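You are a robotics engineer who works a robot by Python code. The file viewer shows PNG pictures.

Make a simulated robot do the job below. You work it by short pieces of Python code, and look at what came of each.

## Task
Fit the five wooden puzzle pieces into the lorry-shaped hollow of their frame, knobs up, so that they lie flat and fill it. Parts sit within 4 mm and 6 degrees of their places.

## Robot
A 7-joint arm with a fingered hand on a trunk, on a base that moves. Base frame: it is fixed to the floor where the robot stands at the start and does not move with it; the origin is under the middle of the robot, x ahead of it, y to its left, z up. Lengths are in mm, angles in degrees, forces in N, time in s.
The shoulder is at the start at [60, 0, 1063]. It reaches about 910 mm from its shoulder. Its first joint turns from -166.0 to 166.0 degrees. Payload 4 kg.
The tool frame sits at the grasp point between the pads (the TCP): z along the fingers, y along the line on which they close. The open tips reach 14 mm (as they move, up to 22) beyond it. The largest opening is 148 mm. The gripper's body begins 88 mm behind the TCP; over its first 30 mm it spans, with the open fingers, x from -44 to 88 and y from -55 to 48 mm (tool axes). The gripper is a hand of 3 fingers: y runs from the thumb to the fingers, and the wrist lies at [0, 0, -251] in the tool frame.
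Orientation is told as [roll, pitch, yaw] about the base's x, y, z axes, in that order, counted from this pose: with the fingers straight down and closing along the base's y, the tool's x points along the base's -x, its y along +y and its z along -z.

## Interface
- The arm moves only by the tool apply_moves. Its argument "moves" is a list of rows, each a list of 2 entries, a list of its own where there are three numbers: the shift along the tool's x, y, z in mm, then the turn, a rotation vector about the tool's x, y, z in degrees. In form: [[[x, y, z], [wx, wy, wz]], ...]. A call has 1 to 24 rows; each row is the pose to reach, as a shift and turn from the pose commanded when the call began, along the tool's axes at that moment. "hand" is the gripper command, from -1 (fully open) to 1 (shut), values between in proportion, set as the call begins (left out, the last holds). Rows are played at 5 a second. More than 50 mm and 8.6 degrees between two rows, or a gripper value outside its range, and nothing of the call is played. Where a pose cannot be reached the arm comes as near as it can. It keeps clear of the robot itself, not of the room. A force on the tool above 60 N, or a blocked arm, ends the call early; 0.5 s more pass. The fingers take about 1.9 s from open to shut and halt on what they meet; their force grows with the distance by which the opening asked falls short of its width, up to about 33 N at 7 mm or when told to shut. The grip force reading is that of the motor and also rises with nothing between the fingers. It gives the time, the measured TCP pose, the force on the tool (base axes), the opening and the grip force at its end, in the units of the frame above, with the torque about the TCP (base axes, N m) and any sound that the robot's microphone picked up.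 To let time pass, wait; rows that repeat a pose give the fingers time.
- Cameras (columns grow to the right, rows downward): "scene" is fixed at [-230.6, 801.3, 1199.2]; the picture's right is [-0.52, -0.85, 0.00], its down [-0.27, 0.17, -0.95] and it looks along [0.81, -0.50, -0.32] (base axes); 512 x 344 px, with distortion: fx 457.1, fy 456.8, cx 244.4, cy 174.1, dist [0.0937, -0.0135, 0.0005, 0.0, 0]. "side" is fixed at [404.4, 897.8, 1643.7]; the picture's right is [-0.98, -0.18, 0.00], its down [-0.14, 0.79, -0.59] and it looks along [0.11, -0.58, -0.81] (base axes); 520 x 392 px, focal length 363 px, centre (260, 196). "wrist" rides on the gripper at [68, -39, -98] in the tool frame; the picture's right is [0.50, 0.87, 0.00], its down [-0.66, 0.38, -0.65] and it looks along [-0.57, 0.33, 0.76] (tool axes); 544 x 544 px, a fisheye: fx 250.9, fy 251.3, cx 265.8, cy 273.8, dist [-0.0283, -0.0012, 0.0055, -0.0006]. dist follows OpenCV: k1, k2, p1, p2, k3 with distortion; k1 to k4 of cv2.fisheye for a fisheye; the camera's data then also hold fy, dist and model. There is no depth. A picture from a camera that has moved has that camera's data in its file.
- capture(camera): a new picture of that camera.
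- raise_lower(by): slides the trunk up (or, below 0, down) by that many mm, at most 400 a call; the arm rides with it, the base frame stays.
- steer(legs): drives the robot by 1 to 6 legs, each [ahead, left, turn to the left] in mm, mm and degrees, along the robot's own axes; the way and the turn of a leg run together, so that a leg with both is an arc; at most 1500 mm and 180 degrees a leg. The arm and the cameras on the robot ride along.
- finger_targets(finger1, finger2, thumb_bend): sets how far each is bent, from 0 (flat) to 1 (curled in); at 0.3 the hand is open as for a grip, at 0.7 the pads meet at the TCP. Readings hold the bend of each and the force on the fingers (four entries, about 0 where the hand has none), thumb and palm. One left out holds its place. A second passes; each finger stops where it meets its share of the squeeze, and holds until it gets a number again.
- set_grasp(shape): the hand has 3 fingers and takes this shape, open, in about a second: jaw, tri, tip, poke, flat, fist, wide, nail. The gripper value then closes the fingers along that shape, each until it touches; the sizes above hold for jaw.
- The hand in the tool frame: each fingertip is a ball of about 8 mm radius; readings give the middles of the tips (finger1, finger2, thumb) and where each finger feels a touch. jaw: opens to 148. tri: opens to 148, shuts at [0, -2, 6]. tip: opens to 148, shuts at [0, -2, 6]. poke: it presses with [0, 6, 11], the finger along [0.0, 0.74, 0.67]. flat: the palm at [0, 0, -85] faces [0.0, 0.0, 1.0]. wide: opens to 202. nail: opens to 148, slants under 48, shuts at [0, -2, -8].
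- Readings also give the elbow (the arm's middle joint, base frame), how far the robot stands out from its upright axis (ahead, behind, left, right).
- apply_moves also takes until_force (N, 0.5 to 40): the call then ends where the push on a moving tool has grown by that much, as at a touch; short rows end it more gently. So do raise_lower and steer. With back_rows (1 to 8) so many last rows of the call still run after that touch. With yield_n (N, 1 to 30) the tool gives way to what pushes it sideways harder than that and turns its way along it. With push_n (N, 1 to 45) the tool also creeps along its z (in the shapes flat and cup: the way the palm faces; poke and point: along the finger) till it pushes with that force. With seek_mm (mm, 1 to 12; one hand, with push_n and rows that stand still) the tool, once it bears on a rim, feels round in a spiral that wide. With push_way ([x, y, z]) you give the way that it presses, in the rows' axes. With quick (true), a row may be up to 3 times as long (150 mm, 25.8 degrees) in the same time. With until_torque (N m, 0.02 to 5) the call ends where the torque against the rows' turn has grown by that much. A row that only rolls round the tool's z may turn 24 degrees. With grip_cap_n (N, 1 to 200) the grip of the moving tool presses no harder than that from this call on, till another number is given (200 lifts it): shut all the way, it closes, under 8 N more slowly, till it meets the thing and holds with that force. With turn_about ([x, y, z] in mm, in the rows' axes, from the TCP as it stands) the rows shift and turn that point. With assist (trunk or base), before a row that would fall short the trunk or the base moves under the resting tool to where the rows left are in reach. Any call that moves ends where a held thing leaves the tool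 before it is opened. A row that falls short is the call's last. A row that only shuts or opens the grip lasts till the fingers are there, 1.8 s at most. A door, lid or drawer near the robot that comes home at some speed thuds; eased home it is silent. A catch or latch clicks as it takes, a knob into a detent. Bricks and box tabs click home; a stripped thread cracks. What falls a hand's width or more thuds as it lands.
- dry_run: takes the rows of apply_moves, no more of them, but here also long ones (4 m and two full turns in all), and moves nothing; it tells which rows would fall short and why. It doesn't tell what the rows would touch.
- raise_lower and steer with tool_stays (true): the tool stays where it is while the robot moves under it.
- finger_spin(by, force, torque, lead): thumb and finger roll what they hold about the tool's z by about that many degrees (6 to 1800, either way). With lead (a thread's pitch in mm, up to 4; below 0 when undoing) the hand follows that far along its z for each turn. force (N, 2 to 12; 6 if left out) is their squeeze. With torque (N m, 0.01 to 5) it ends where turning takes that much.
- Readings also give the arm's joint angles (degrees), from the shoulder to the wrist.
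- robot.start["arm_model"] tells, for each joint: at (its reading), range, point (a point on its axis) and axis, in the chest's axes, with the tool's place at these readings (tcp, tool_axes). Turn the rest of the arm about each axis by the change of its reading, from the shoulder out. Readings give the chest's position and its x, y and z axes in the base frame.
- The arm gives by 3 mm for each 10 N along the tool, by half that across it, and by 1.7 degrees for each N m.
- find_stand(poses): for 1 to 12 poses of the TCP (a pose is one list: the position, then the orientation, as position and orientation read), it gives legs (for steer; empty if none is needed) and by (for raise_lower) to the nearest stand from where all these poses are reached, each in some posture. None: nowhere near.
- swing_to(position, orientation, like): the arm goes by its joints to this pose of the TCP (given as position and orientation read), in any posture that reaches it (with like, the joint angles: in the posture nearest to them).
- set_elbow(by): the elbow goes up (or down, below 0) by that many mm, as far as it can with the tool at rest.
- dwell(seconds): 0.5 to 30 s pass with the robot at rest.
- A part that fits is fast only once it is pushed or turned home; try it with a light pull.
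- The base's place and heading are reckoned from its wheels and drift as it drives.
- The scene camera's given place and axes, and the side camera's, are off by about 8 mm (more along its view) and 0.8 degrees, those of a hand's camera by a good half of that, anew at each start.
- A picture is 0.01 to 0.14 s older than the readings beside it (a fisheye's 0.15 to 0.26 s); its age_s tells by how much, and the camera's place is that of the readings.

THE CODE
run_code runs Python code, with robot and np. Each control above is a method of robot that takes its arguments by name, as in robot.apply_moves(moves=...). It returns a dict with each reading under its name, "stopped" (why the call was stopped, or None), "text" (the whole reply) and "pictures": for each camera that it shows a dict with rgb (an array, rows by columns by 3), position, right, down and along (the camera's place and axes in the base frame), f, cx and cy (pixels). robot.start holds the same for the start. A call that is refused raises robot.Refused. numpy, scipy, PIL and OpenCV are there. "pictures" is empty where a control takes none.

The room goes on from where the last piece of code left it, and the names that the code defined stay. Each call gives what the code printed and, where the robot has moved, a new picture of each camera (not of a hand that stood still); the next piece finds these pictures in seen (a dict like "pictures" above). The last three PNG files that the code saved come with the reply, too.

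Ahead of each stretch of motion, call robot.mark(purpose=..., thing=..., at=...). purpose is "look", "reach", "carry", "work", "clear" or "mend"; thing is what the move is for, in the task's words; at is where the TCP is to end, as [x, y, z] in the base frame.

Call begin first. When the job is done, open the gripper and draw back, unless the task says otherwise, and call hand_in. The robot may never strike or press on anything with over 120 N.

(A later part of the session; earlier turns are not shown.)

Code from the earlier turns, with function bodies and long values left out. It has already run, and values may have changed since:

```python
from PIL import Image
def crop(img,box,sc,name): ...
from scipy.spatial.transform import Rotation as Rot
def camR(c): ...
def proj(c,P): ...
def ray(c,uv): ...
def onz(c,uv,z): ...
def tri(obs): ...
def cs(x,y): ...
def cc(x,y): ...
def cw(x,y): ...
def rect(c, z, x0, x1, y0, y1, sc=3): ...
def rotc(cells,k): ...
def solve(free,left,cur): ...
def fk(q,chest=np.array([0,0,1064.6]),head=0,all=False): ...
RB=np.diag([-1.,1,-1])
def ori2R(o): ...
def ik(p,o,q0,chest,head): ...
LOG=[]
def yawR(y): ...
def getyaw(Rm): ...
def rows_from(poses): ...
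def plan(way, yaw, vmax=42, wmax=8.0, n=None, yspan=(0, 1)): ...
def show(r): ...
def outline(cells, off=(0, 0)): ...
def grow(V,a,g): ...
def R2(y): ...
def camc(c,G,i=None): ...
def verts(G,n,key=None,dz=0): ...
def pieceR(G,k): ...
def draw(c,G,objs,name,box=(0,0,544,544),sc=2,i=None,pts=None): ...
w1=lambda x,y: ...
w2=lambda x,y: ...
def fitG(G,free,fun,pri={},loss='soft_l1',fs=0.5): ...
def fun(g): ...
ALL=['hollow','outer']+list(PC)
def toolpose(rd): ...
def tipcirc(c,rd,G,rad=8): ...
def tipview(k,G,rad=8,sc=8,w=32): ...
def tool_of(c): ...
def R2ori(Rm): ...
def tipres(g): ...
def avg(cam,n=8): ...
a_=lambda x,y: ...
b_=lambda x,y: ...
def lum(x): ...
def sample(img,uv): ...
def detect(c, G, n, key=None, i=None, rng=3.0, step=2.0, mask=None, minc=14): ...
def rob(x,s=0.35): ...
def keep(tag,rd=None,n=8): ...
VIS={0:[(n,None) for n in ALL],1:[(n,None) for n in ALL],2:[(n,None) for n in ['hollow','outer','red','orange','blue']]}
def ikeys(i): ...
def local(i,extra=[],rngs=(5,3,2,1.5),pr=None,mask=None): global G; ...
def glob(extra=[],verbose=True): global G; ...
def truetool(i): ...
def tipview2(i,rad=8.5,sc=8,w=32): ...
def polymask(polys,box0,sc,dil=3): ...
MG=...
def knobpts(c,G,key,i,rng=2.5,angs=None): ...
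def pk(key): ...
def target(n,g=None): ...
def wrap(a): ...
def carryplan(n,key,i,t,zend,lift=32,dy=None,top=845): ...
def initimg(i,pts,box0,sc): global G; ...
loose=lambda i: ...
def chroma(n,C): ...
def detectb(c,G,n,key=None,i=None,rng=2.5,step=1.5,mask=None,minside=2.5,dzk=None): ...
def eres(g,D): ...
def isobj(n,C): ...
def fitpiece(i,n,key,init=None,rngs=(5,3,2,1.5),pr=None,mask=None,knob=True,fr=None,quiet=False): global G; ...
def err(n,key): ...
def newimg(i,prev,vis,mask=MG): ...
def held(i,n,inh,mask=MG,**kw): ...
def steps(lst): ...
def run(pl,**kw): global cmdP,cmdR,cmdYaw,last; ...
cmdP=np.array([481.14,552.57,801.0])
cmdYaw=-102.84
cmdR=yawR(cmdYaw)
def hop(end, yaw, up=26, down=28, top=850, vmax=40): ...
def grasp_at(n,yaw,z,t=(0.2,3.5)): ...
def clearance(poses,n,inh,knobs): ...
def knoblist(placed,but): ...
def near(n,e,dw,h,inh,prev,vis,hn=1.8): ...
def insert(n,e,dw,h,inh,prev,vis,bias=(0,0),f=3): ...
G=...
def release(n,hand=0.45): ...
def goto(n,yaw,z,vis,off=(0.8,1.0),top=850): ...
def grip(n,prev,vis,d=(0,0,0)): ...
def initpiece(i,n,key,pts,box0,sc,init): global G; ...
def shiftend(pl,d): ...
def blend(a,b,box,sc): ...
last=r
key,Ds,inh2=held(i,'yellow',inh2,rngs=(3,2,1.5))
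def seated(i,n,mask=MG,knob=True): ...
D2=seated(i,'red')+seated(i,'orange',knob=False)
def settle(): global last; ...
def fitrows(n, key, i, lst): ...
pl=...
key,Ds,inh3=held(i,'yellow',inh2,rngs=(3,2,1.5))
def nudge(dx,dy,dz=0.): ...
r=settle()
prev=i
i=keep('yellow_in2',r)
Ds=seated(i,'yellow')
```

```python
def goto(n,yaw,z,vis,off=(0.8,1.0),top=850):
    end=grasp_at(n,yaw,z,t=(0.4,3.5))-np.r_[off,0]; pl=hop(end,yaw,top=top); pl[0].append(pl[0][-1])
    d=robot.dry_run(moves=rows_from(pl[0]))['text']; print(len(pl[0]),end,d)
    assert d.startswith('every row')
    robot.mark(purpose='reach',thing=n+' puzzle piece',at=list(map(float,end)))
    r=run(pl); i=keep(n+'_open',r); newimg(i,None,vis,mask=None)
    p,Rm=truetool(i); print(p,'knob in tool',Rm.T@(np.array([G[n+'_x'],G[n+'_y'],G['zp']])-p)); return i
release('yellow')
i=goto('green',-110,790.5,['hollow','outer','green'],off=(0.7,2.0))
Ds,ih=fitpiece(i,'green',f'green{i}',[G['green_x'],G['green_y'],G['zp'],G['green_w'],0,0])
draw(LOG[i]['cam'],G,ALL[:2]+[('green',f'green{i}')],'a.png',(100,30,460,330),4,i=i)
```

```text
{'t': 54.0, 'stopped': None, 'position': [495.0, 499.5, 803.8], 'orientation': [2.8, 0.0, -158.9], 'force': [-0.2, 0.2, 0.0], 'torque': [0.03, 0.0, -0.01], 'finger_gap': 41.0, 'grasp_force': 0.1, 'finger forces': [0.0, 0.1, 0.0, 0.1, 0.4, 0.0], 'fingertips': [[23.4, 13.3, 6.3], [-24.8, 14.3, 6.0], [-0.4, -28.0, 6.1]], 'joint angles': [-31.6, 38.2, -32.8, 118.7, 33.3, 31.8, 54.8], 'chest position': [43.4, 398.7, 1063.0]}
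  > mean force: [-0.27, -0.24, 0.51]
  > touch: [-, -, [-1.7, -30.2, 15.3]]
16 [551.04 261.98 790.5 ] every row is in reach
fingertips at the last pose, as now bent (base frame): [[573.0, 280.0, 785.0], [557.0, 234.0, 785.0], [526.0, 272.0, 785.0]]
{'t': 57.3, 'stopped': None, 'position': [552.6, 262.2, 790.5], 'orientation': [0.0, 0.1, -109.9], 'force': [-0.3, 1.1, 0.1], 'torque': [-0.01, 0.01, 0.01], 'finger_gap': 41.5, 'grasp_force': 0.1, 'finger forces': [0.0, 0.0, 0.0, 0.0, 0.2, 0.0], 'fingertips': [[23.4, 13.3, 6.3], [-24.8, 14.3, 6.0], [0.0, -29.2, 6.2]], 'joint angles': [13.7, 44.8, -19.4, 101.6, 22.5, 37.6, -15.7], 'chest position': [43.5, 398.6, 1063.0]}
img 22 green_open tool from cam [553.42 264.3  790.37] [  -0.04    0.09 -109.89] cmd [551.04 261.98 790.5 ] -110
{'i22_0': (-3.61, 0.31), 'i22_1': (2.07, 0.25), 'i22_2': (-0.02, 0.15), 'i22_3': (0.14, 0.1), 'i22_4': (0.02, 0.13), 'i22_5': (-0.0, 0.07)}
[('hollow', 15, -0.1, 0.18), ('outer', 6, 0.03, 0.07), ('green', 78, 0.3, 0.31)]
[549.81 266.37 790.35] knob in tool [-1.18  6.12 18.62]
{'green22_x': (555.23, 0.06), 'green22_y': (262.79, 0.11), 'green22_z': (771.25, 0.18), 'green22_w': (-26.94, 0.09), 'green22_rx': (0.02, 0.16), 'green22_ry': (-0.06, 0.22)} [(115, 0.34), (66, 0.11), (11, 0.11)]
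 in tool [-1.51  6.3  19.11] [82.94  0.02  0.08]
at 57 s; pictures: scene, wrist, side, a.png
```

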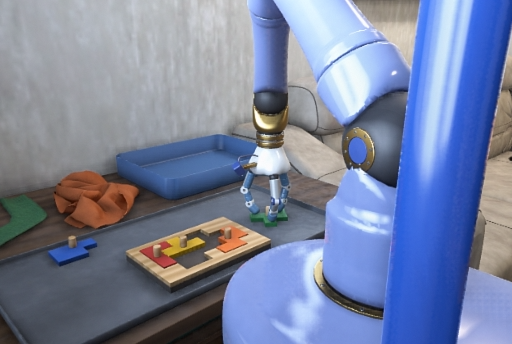

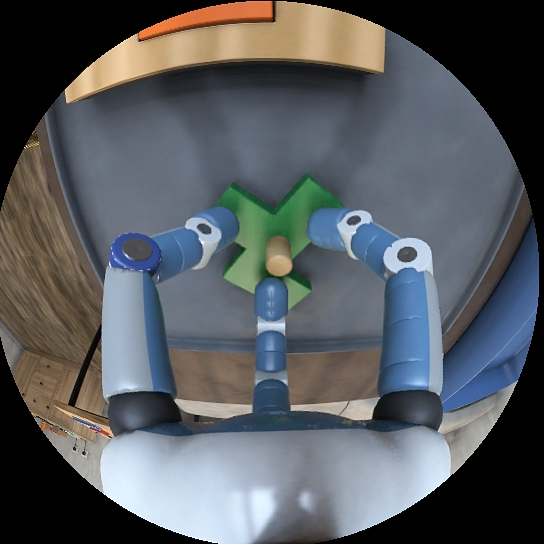

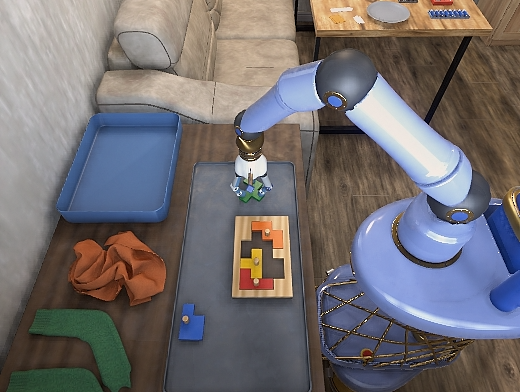

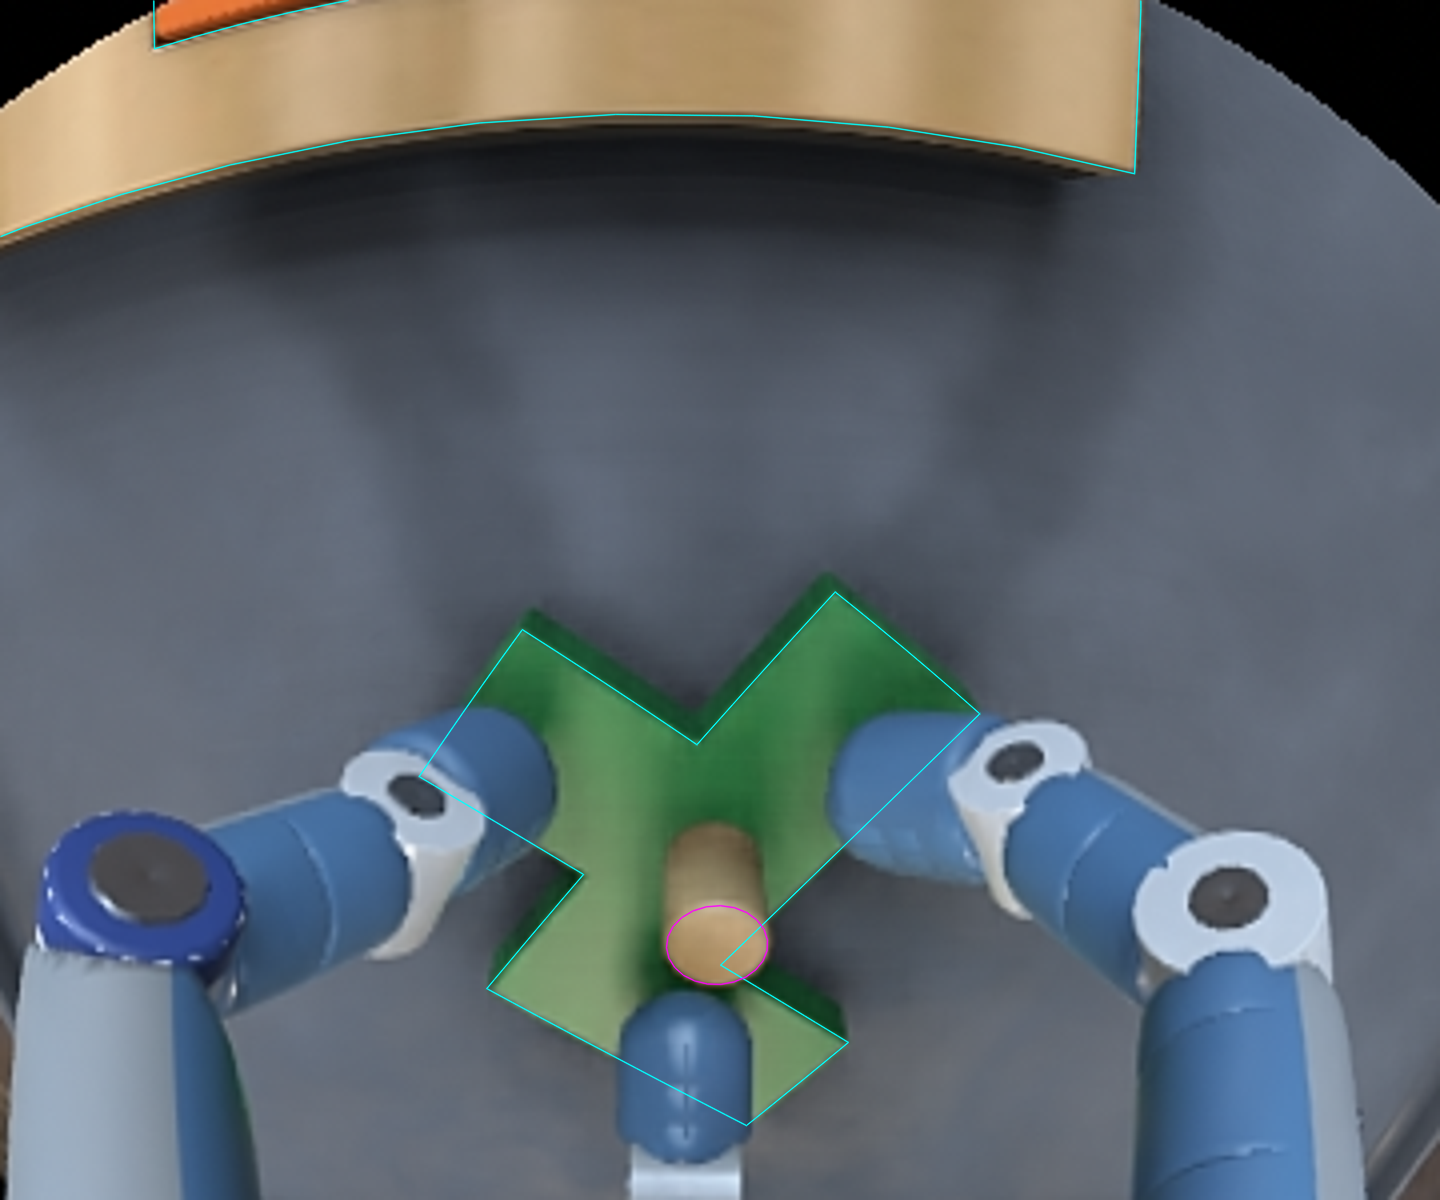

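```python
d=(cmdR@np.array([-1.8,2.8,0]))*[1,1,0]+[0,0,0.5]
r=run(([(cmdP+d,cmdR.copy())],cmdYaw))
i,key,Ds,inh=grip('green',22,['hollow','outer'])
draw(LOG[i]['cam'],G,[('green',key)],'a.png',(170,140,380,330),6,i=i,pts=np.vstack([D['uv'] for D in Ds]))
```

```text
{'t': 57.8, 'stopped': None, 'position': [553.4, 261.3, 790.1], 'orientation': [0.0, 0.1, -109.9], 'force': [-0.6, -0.6, -0.6], 'torque': [0.0, 0.03, 0.03], 'finger_gap': 41.5, 'grasp_force': 0.2, 'finger forces': [0.1, 0.0, 0.1, 0.0, 0.1, 0.1], 'fingertips': [[23.4, 13.3, 6.3], [-24.8, 14.3, 6.0], [0.0, -29.2, 6.2]], 'joint angles': [13.9, 44.9, -19.4, 101.1, 22.4, 37.9, -15.7], 'chest position': [43.5, 398.6, 1063.0]}
{'t': 59.8, 'stopped': None, 'position': [552.8, 261.2, 792.1], 'orientation': [0.0, 0.1, -109.9], 'force': [-0.1, -1.0, 0.2], 'torque': [0.01, -0.01, -0.03], 'finger_gap': 8.7, 'grasp_force': 12.4, 'finger forces': [10.6, 11.0, 0.1, 0.0, 10.2, 0.1], 'fingertips': [[12.4, 5.6, 6.4], [-11.4, 6.6, 5.5], [-0.3, -10.7, 5.9]], 'joint angles': [14.0, 44.8, -19.4, 101.2, 22.4, 37.9, -15.9], 'chest position': [43.5, 398.6, 1063.0]}
  > mean force: [0.01, -0.08, 0.15]
  > touch: [[6.8, 5.2, 5.6], [-6.1, 3.8, 5.9], [0.2, -4.1, 4.1]]
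img 23 green_grip tool from cam [553.22 261.   790.27] [  -0.05   -0.   -110.14] cmd [553.06 259.33 791.  ] -110
{'i23_0': (-2.38, 1.12), 'i23_1': (2.07, 0.78), 'i23_2': (-0.37, 2.7), 'i23_3': (-0.01, 0.15), 'i23_4': (0.01, 0.15), 'i23_5': (-0.11, 0.06)}
[('outer', 58, -0.01, 0.18)]
{'green23_x': (554.06, 0.09), 'green23_y': (262.17, 0.16), 'green23_z': (770.77, 0.25), 'green23_w': (-27.22, 0.12), 'green23_rx': (0.32, 0.19), 'green23_ry': (0.59, 0.25)} [(83, 0.26), (36, 0.13), (11, 0.71)]
 in tool [ 0.25  3.35 19.13] [82.81 -0.62  0.09]
771.7400728594165 [550.84 263.07 789.9 ]
at 60 s; pictures: scene, wrist, side, a.png
```

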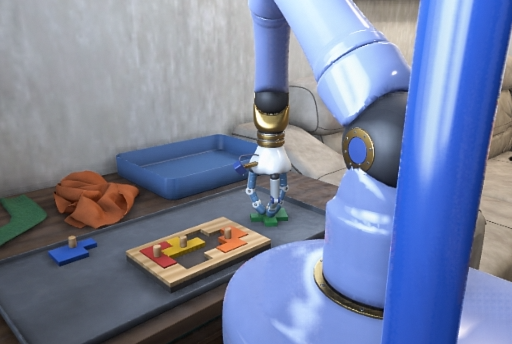

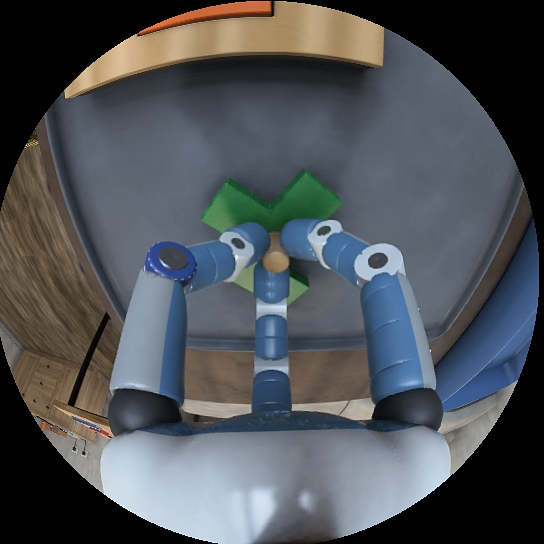

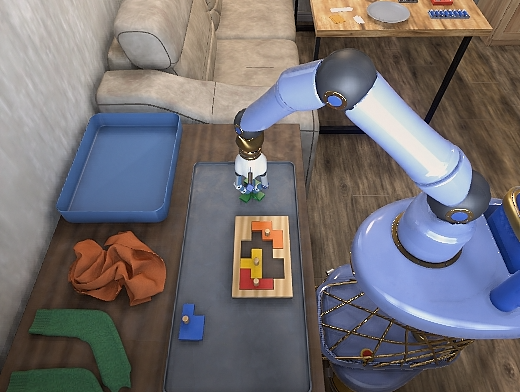

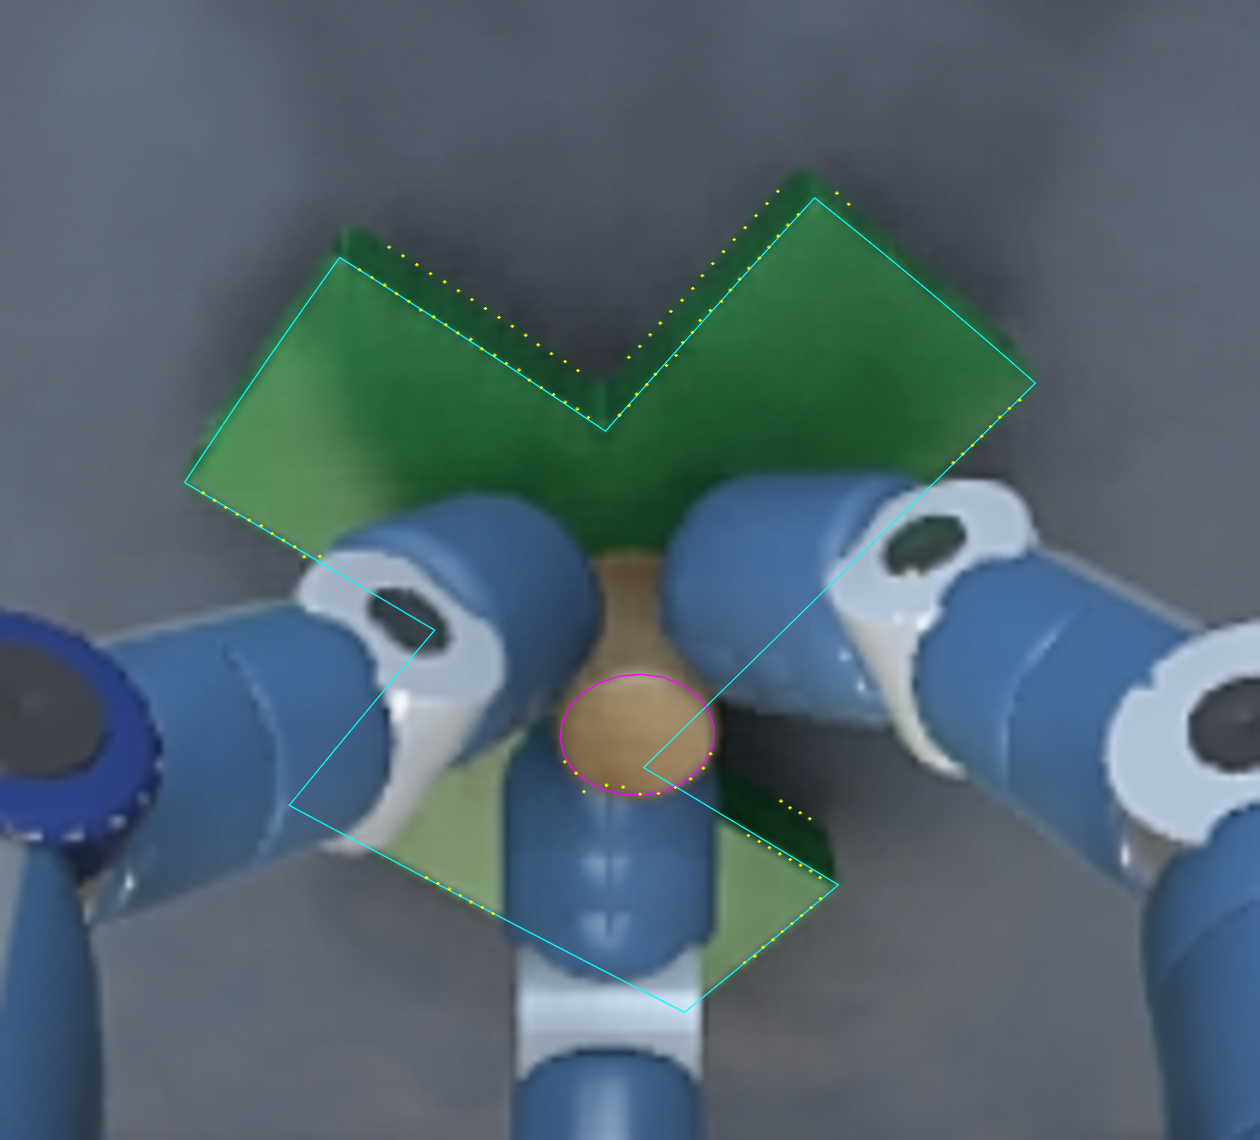

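```python
def carry2(n,key,inh,zend,off,dy=None,top=856):
    tp,tw=target(n); d=wrap(tw-G[key+'_w']) if dy is None else dy; yaw=cmdYaw+d
    end=np.r_[tp-(yawR(yaw)@inh[0])[:2]-np.array(off),zend]
    pl=hop(end,yaw,up=30,down=25,top=top,vmax=38); return pl
pl=carry2('green',key,inh,817,(0.3,1.0))
w,wf=clearance(pl[0],'green',inh,knoblist(['red','orange','yellow'],'green')); d=robot.dry_run(moves=rows_from(pl[0]))['text']; print(len(pl[0]),pl[0][-1][0],pl[1],d)
if w>5 and wf>1 and d.startswith('every'):
    robot.mark(purpose='carry',thing='green puzzle piece',at=list(map(float,np.r_[pl[0][-1][0][:2],804])))
    r=run(pl); r=settle()
    i=keep('green_above',r)
    newimg(i,None,['hollow','outer'])
    key,Ds,inh2=held(i,'green',inh,rngs=(3,2,1.5)); e,dw,h=err('green',key); print(truetool(i)[0])
    D2=seated(i,'orange')+seated(i,'yellow',knob=False)
    draw(LOG[i]['cam'],G,ALL[:2]+[('green',key),('orange','orangeS'),('yellow','yellowS')],'a.png',(130,80,450,380),5,i=i,pts=np.vstack([D['uv'] for D in Ds+D2]))
```

```text
clear of knobs 6.5 of frame+pieces 2.9
22 [506.05 438.73 817.  ] 17.314710839414374 every row is in reach
fingertips at the last pose, as now bent (base frame): [[493.0, 441.0, 812.0], [515.0, 448.0, 812.0], [510.0, 430.0, 813.0]]
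{'t': 64.6, 'stopped': None, 'position': [506.0, 439.2, 817.1], 'orientation': [0.1, -0.2, 17.4], 'force': [-0.5, 0.6, 0.1], 'torque': [0.01, -0.02, -0.01], 'finger_gap': 9.1, 'grasp_force': 11.8, 'finger forces': [12.1, 12.4, 0.0, 0.0, 8.9, 0.1], 'fingertips': [[12.4, 5.6, 6.4], [-11.4, 6.6, 5.5], [-0.3, -10.7, 5.9]], 'joint angles': [13.2, 32.2, 8.4, 117.8, -8.8, 30.4, -95.6], 'chest position': [43.4, 398.7, 1062.9]}
  > touch: [[7.0, 4.8, 6.3], [-6.4, 4.4, 5.7], [-0.5, -4.9, 5.1]]
img 24 green_above tool from cam [506.36 438.95 817.05] [-0.01 -0.22 17.41] cmd [506.05 438.73 817.  ] 17.31
{'i24_0': (1.31, 0.15), 'i24_1': (0.51, 0.11), 'i24_2': (-0.42, 0.09), 'i24_3': (0.02, 0.04), 'i24_4': (-0.02, 0.05), 'i24_5': (0.01, 0.02)}
[('hollow', 123, 0.37, 0.38), ('outer', 269, 0.03, 0.13)]
{'green24_x': (507.36, 0.11), 'green24_y': (444.09, 0.18), 'green24_z': (796.15, 0.24), 'green24_w': (99.75, 0.16), 'green24_rx': (-0.86, 0.21), 'green24_ry': (-0.42, 0.25)} [(77, 0.41), (16, 0.78), (11, 0.18)]
 in tool [-1.02  4.52 20.48] [82.35 -0.92  0.05]
green needs [-2.31 -1.1 ] yaw 0.35 | frame axes [-2.47 -0.68] | underside above rim 3.68 corners 3.08 4.4
[507.67 439.47 816.62]
{'orangeS_x': (481.9, 0.05), 'orangeS_y': (410.17, 0.04), 'orangeS_z': (785.47, 0.0), 'orangeS_w': (-259.24, 0.07), 'orangeS_rx': (0.0, 0.0), 'orangeS_ry': (0.0, 0.0)} [(177, 0.48), (11, 0.39)]
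 in tool [ 33.45 -20.23  31.05] [83.36  0.03  0.19]
orange needs [0.65 0.33] yaw -0.66 | frame axes [0.69 0.21] | underside above rim -7.0 corners -7.0 -7.0
{'yellowS_x': (495.3, 0.13), 'yellowS_y': (497.93, 0.27), 'yellowS_z': (785.47, 0.0), 'yellowS_w': (-170.19, 0.46), 'yellowS_rx': (0.0, 0.0), 'yellowS_ry': (0.0, 0.0)} [(32, 0.2), (1, 0.0)]
 in tool [-5.57 59.51 31.14] [172.41   0.03   0.19]
yellow needs [ 0.04 -0.15] yaw 0.29 | frame axes [ 0.01 -0.15] | underside above rim -7.0 corners -7.0 -7.0
at 65 s; pictures: scene, wrist, side, a.png
```

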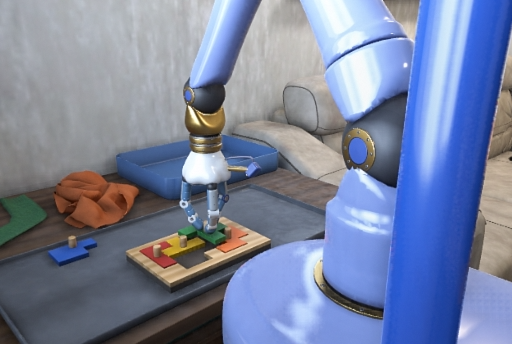

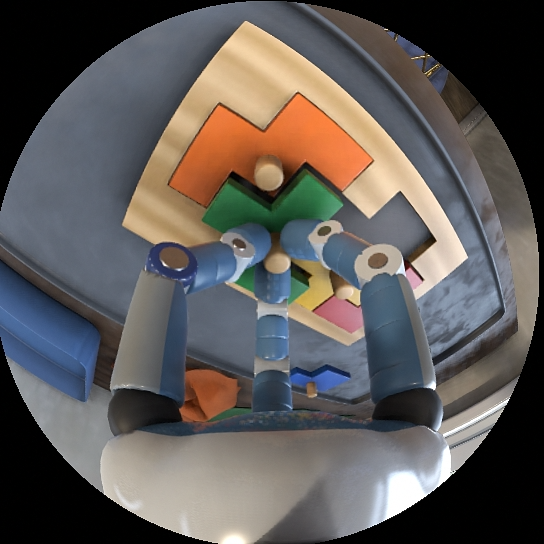

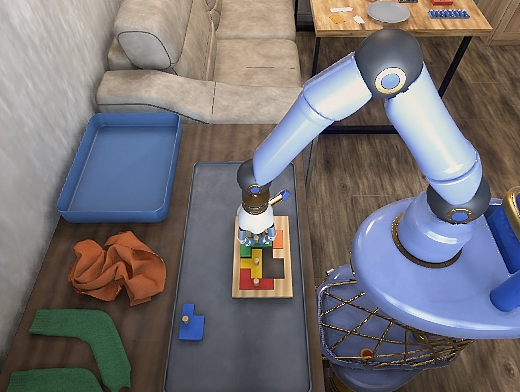

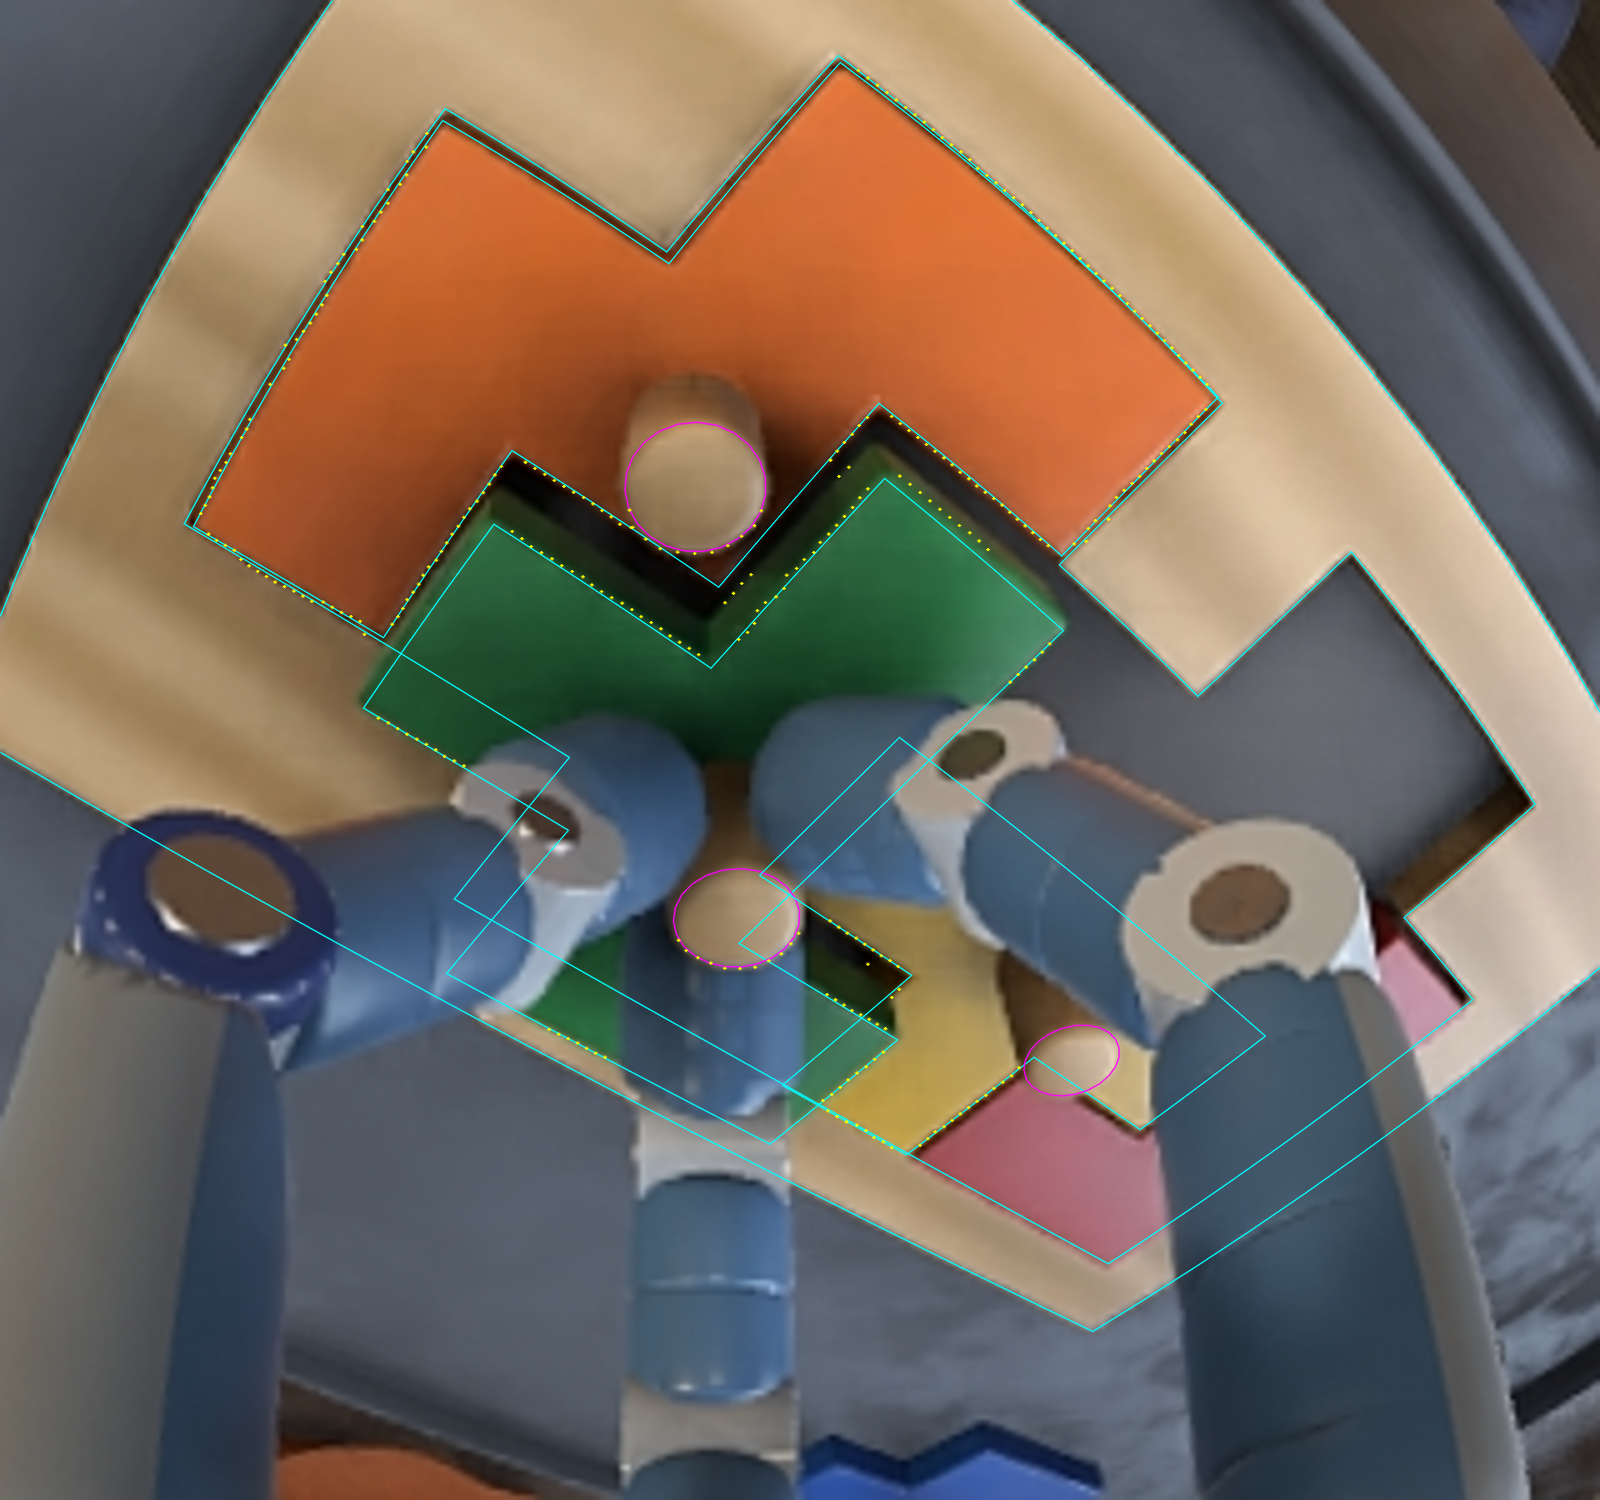

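```python
def fittop(i,n,key,fr=None,pr=None,mask=MG):
    global G
    c=LOG[i]['cam']
    for rng in (2,1.5):
        Ds=[detect(c,G,n,key=key,i=i,rng=rng,mask=mask,step=1.2,minc=6),knobpts(c,G,key,i,rng)]
        G,sd,res=fitG(G,fr or pk(key),lambda g:np.concatenate([rob(eres(g,D)) for D in Ds]),pr or {key+'_rx':2.,key+'_ry':2.})
    p,Rm=truetool(i); o=np.array([G[k] for k in pk(key)[:3]]); t=Rm.T@(o-p); Rr=Rm.T@pieceR(G,key)
    print(key,[(len(D['j']),float(eres(G,D).std().round(2))) for D in Ds],' in tool',t,Rot.from_matrix(RB@Rr).as_euler('zxy',degrees=True)); return Ds,(t,Rr)
Da,_=fittop(23,'green','green23'); Db,inh2=fittop(24,'green','green24'); err('green','green24')
def gam(c,box,sc,g=0.55):
    im=np.clip(255*(c['rgbf']/255)**g,0,255).astype(np.uint8); return np.array(Image.fromarray(im).crop(box).resize(((box[2]-box[0])*sc,(box[3]-box[1])*sc),Image.BICUBIC))
box=(195,155,350,310); A=gam(LOG[23]['cam'],box,5); B=gam(LOG[24]['cam'],box,5)
Image.fromarray(np.hstack([A,B])).save('a.png'); Image.fromarray(blend(LOG[23]['cam'],LOG[24]['cam'],box,8)).save('b.png')
```

```text
green23 [(83, 0.22), (11, 0.7)]  in tool [ 0.26  3.25 19.04] [82.7  -0.52  0.03]
green24 [(82, 0.34), (11, 0.15)]  in tool [ 0.4   3.62 18.56] [82.43 -1.28  0.58]
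green needs [-1.15  0.26] yaw 0.27 | frame axes [-1.09  0.46] | underside above rim 5.59 corners 4.47 6.61
at 65 s; pictures: a.png, b.png
```

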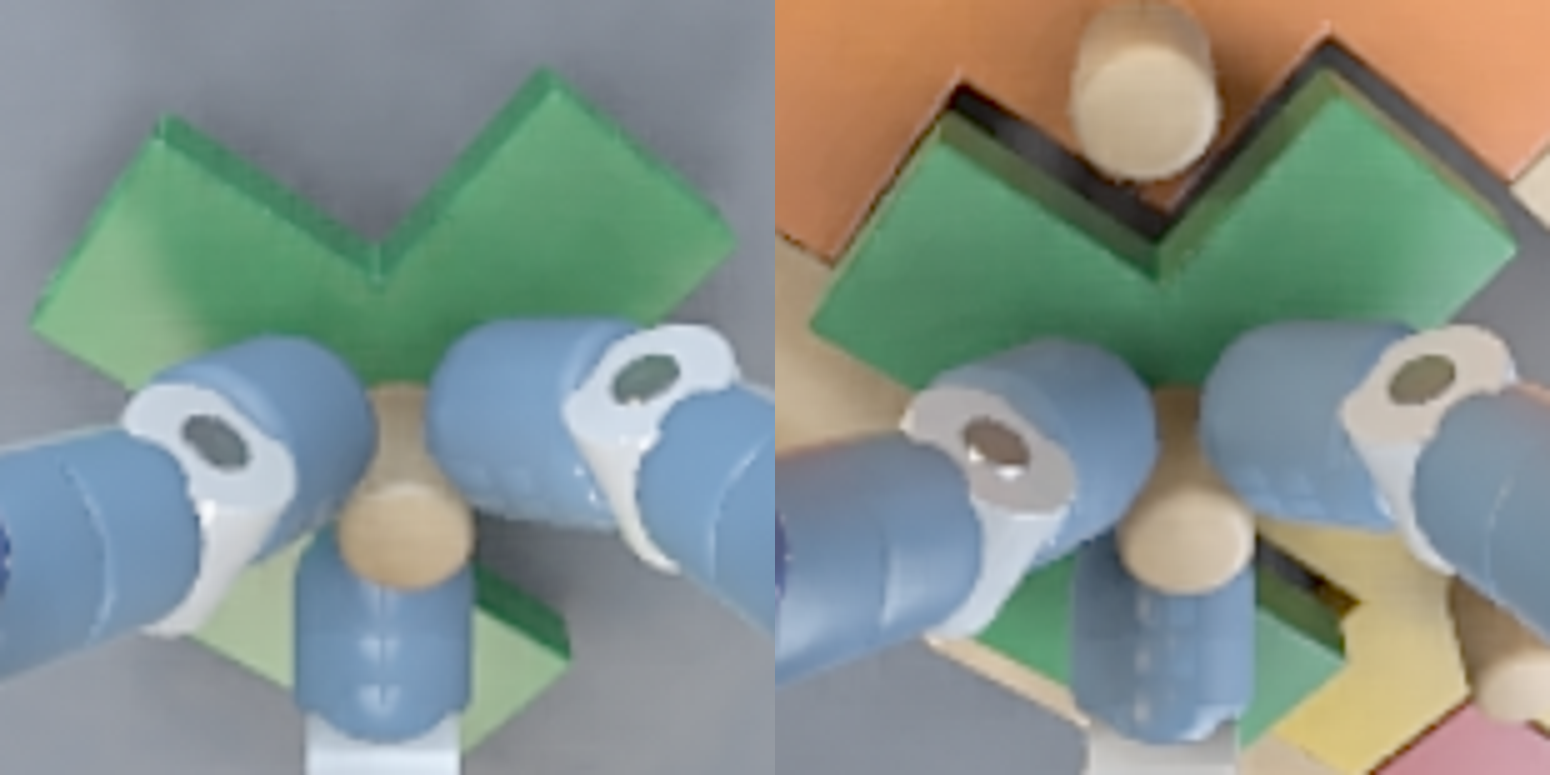

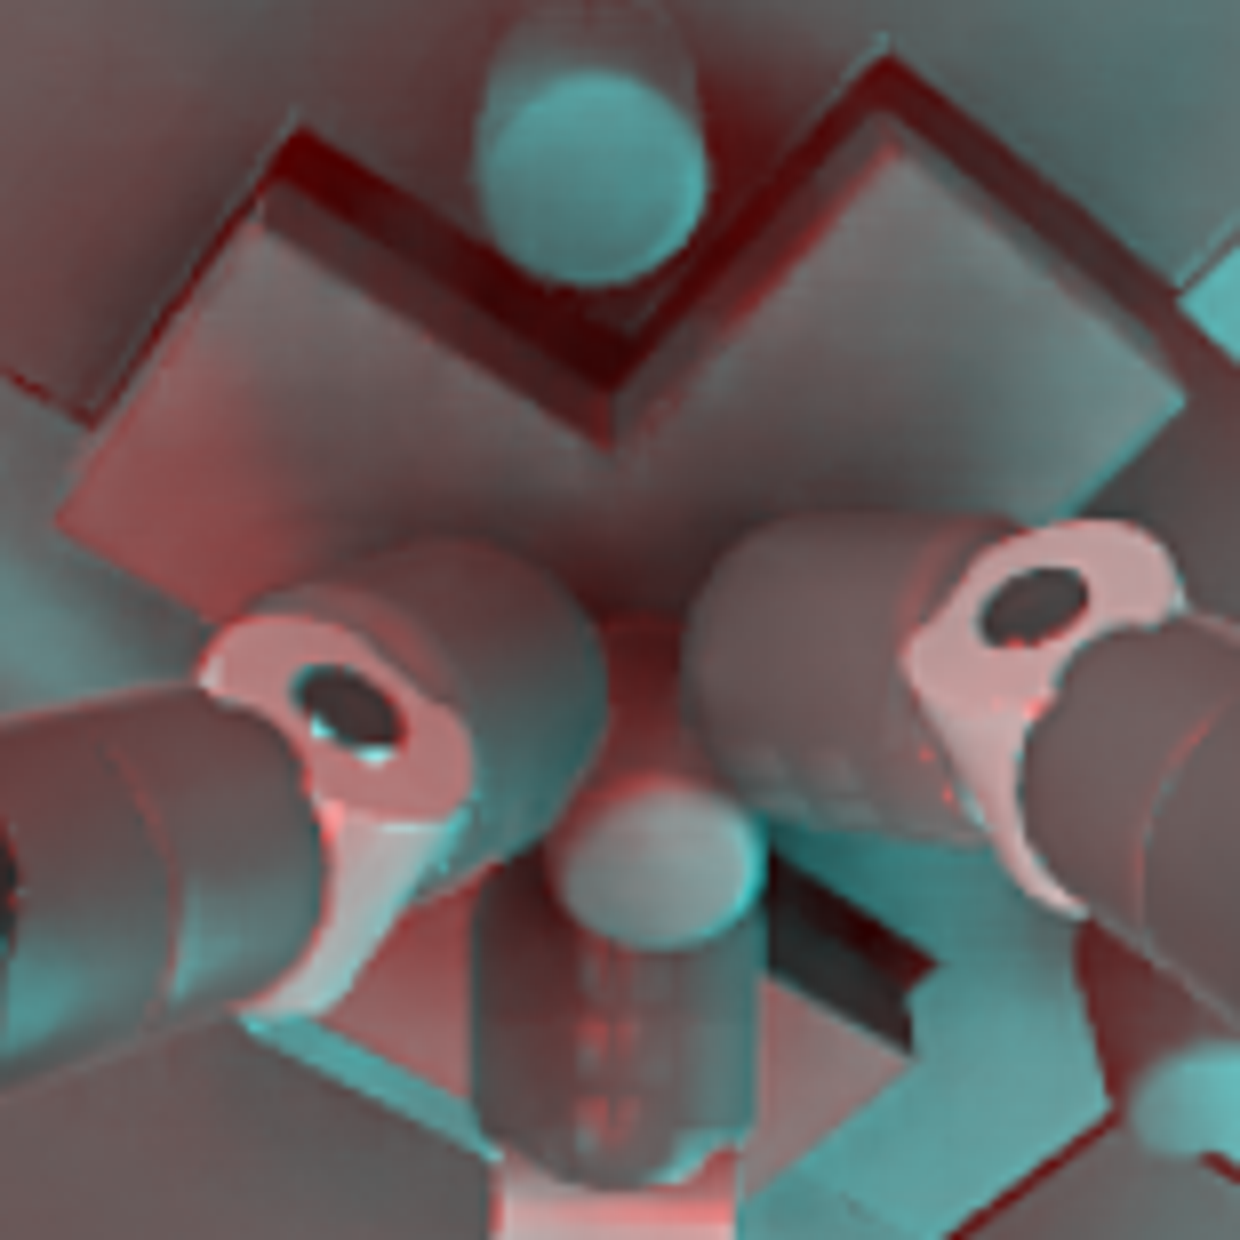

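```python
G['green24_z']=float(truetool(24)[0][2]-19.0)
Db,inh2=fittop(24,'green','green24',fr=['green24_x','green24_y','green24_w','green24_rx','green24_ry'],pr={'green24_rx':.4,'green24_ry':.4}); e,dw,h=err('green','green24')
pl=fitrows('green','green24',24,[(.7,0,0,4.7),(1,.1,.2,3.8),(1,.1,.2,2.6),(1,.1,.2,1.3),(1,.1,.2,0),(1,.1,.2,-1.6),(1,.1,0,-3.3),(1,.1,-.2,-5),(1,.1,-.4,-6.3),(1,.1,-.4,-7.3),(1,.1,-.4,-8.3),(1,.1,-.4,-9.3),(1,.1,-.4,-10.3)])
r=run(pl,until_force=3)
prev=24; i=keep('green_in',r); newimg(i,prev,['hollow','outer'])
key=f'green{i}'; p,Rm=truetool(i); G.update(zip(pk(key),map(float,np.r_[p+Rm@inh2[0],Rot.from_matrix(Rm@inh2[1]).as_euler('zxy',degrees=True)])))
Ds,inh3=fittop(i,'green',key); e,dw,h=err('green',key); print(p)
draw(LOG[i]['cam'],G,ALL[:2]+[('green',key)],'a.png',(130,80,450,380),5,i=i)
crop(avg('scene')['rgb'],(115,195,285,300),8,'b.png')
```

```text
green24 [(82, 0.35), (11, 0.2)]  in tool [ 0.12  3.81 19.  ] [82.5  -0.95  0.45]
green needs [-1.36 -0.06] yaw 0.2 | frame axes [-1.35  0.18] | underside above rim 5.15 corners 4.33 5.91
{'t': 68.4, 'stopped': "stopped in row 13: the force on the tool changed by as much as was asked; the commanded pose now lies on the row's line, as far along as the tool got", 'position': [505.2, 439.9, 803.5], 'orientation': [0.7, -0.2, 17.4], 'force': [0.0, -1.0, 0.8], 'torque': [0.05, 0.02, 0.02], 'finger_gap': 9.3, 'grasp_force': 12.6, 'finger forces': [13.0, 13.0, 0.0, 0.0, 8.9, 0.0], 'fingertips': [[11.6, 7.5, 6.2], [-11.8, 7.0, 6.8], [-0.3, -10.7, 5.9]], 'joint angles': [14.0, 34.1, 8.8, 117.8, -8.7, 28.6, -96.2], 'chest position': [43.4, 398.6, 1062.8]}
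  > touch: [[6.6, 5.5, 5.4], [-6.5, 4.8, 6.6], [0.1, -4.7, 5.0]]
  > stopped in row 13: the force on the tool changed by as much as was asked; the commanded pose now lies on the row's line, as far along as the tool got
img 25 green_in tool from cam [505.25 438.84 802.89] [ 0.68 -0.26 17.44] cmd [504.9 437.8 803.5] 17.52
{'i25_0': (1.19, 0.13), 'i25_1': (0.21, 0.1), 'i25_2': (0.16, 0.08), 'i25_3': (-0.04, 0.04), 'i25_4': (-0.01, 0.05), 'i25_5': (0.04, 0.02)}
[('hollow', 137, 0.37, 0.4), ('outer', 255, 0.04, 0.13)]
green25 [(82, 0.46), (11, 0.25)]  in tool [-0.4   4.57 18.8 ] [81.88 -0.81  0.01]
green needs [-0.39 -0.93] yaw 0.82 | frame axes [-0.55 -0.85] | underside above rim -8.17 corners -8.37 -7.97
[506.44 439.05 803.05]
at 68 s; pictures: scene, wrist, side, a.png, b.png
```

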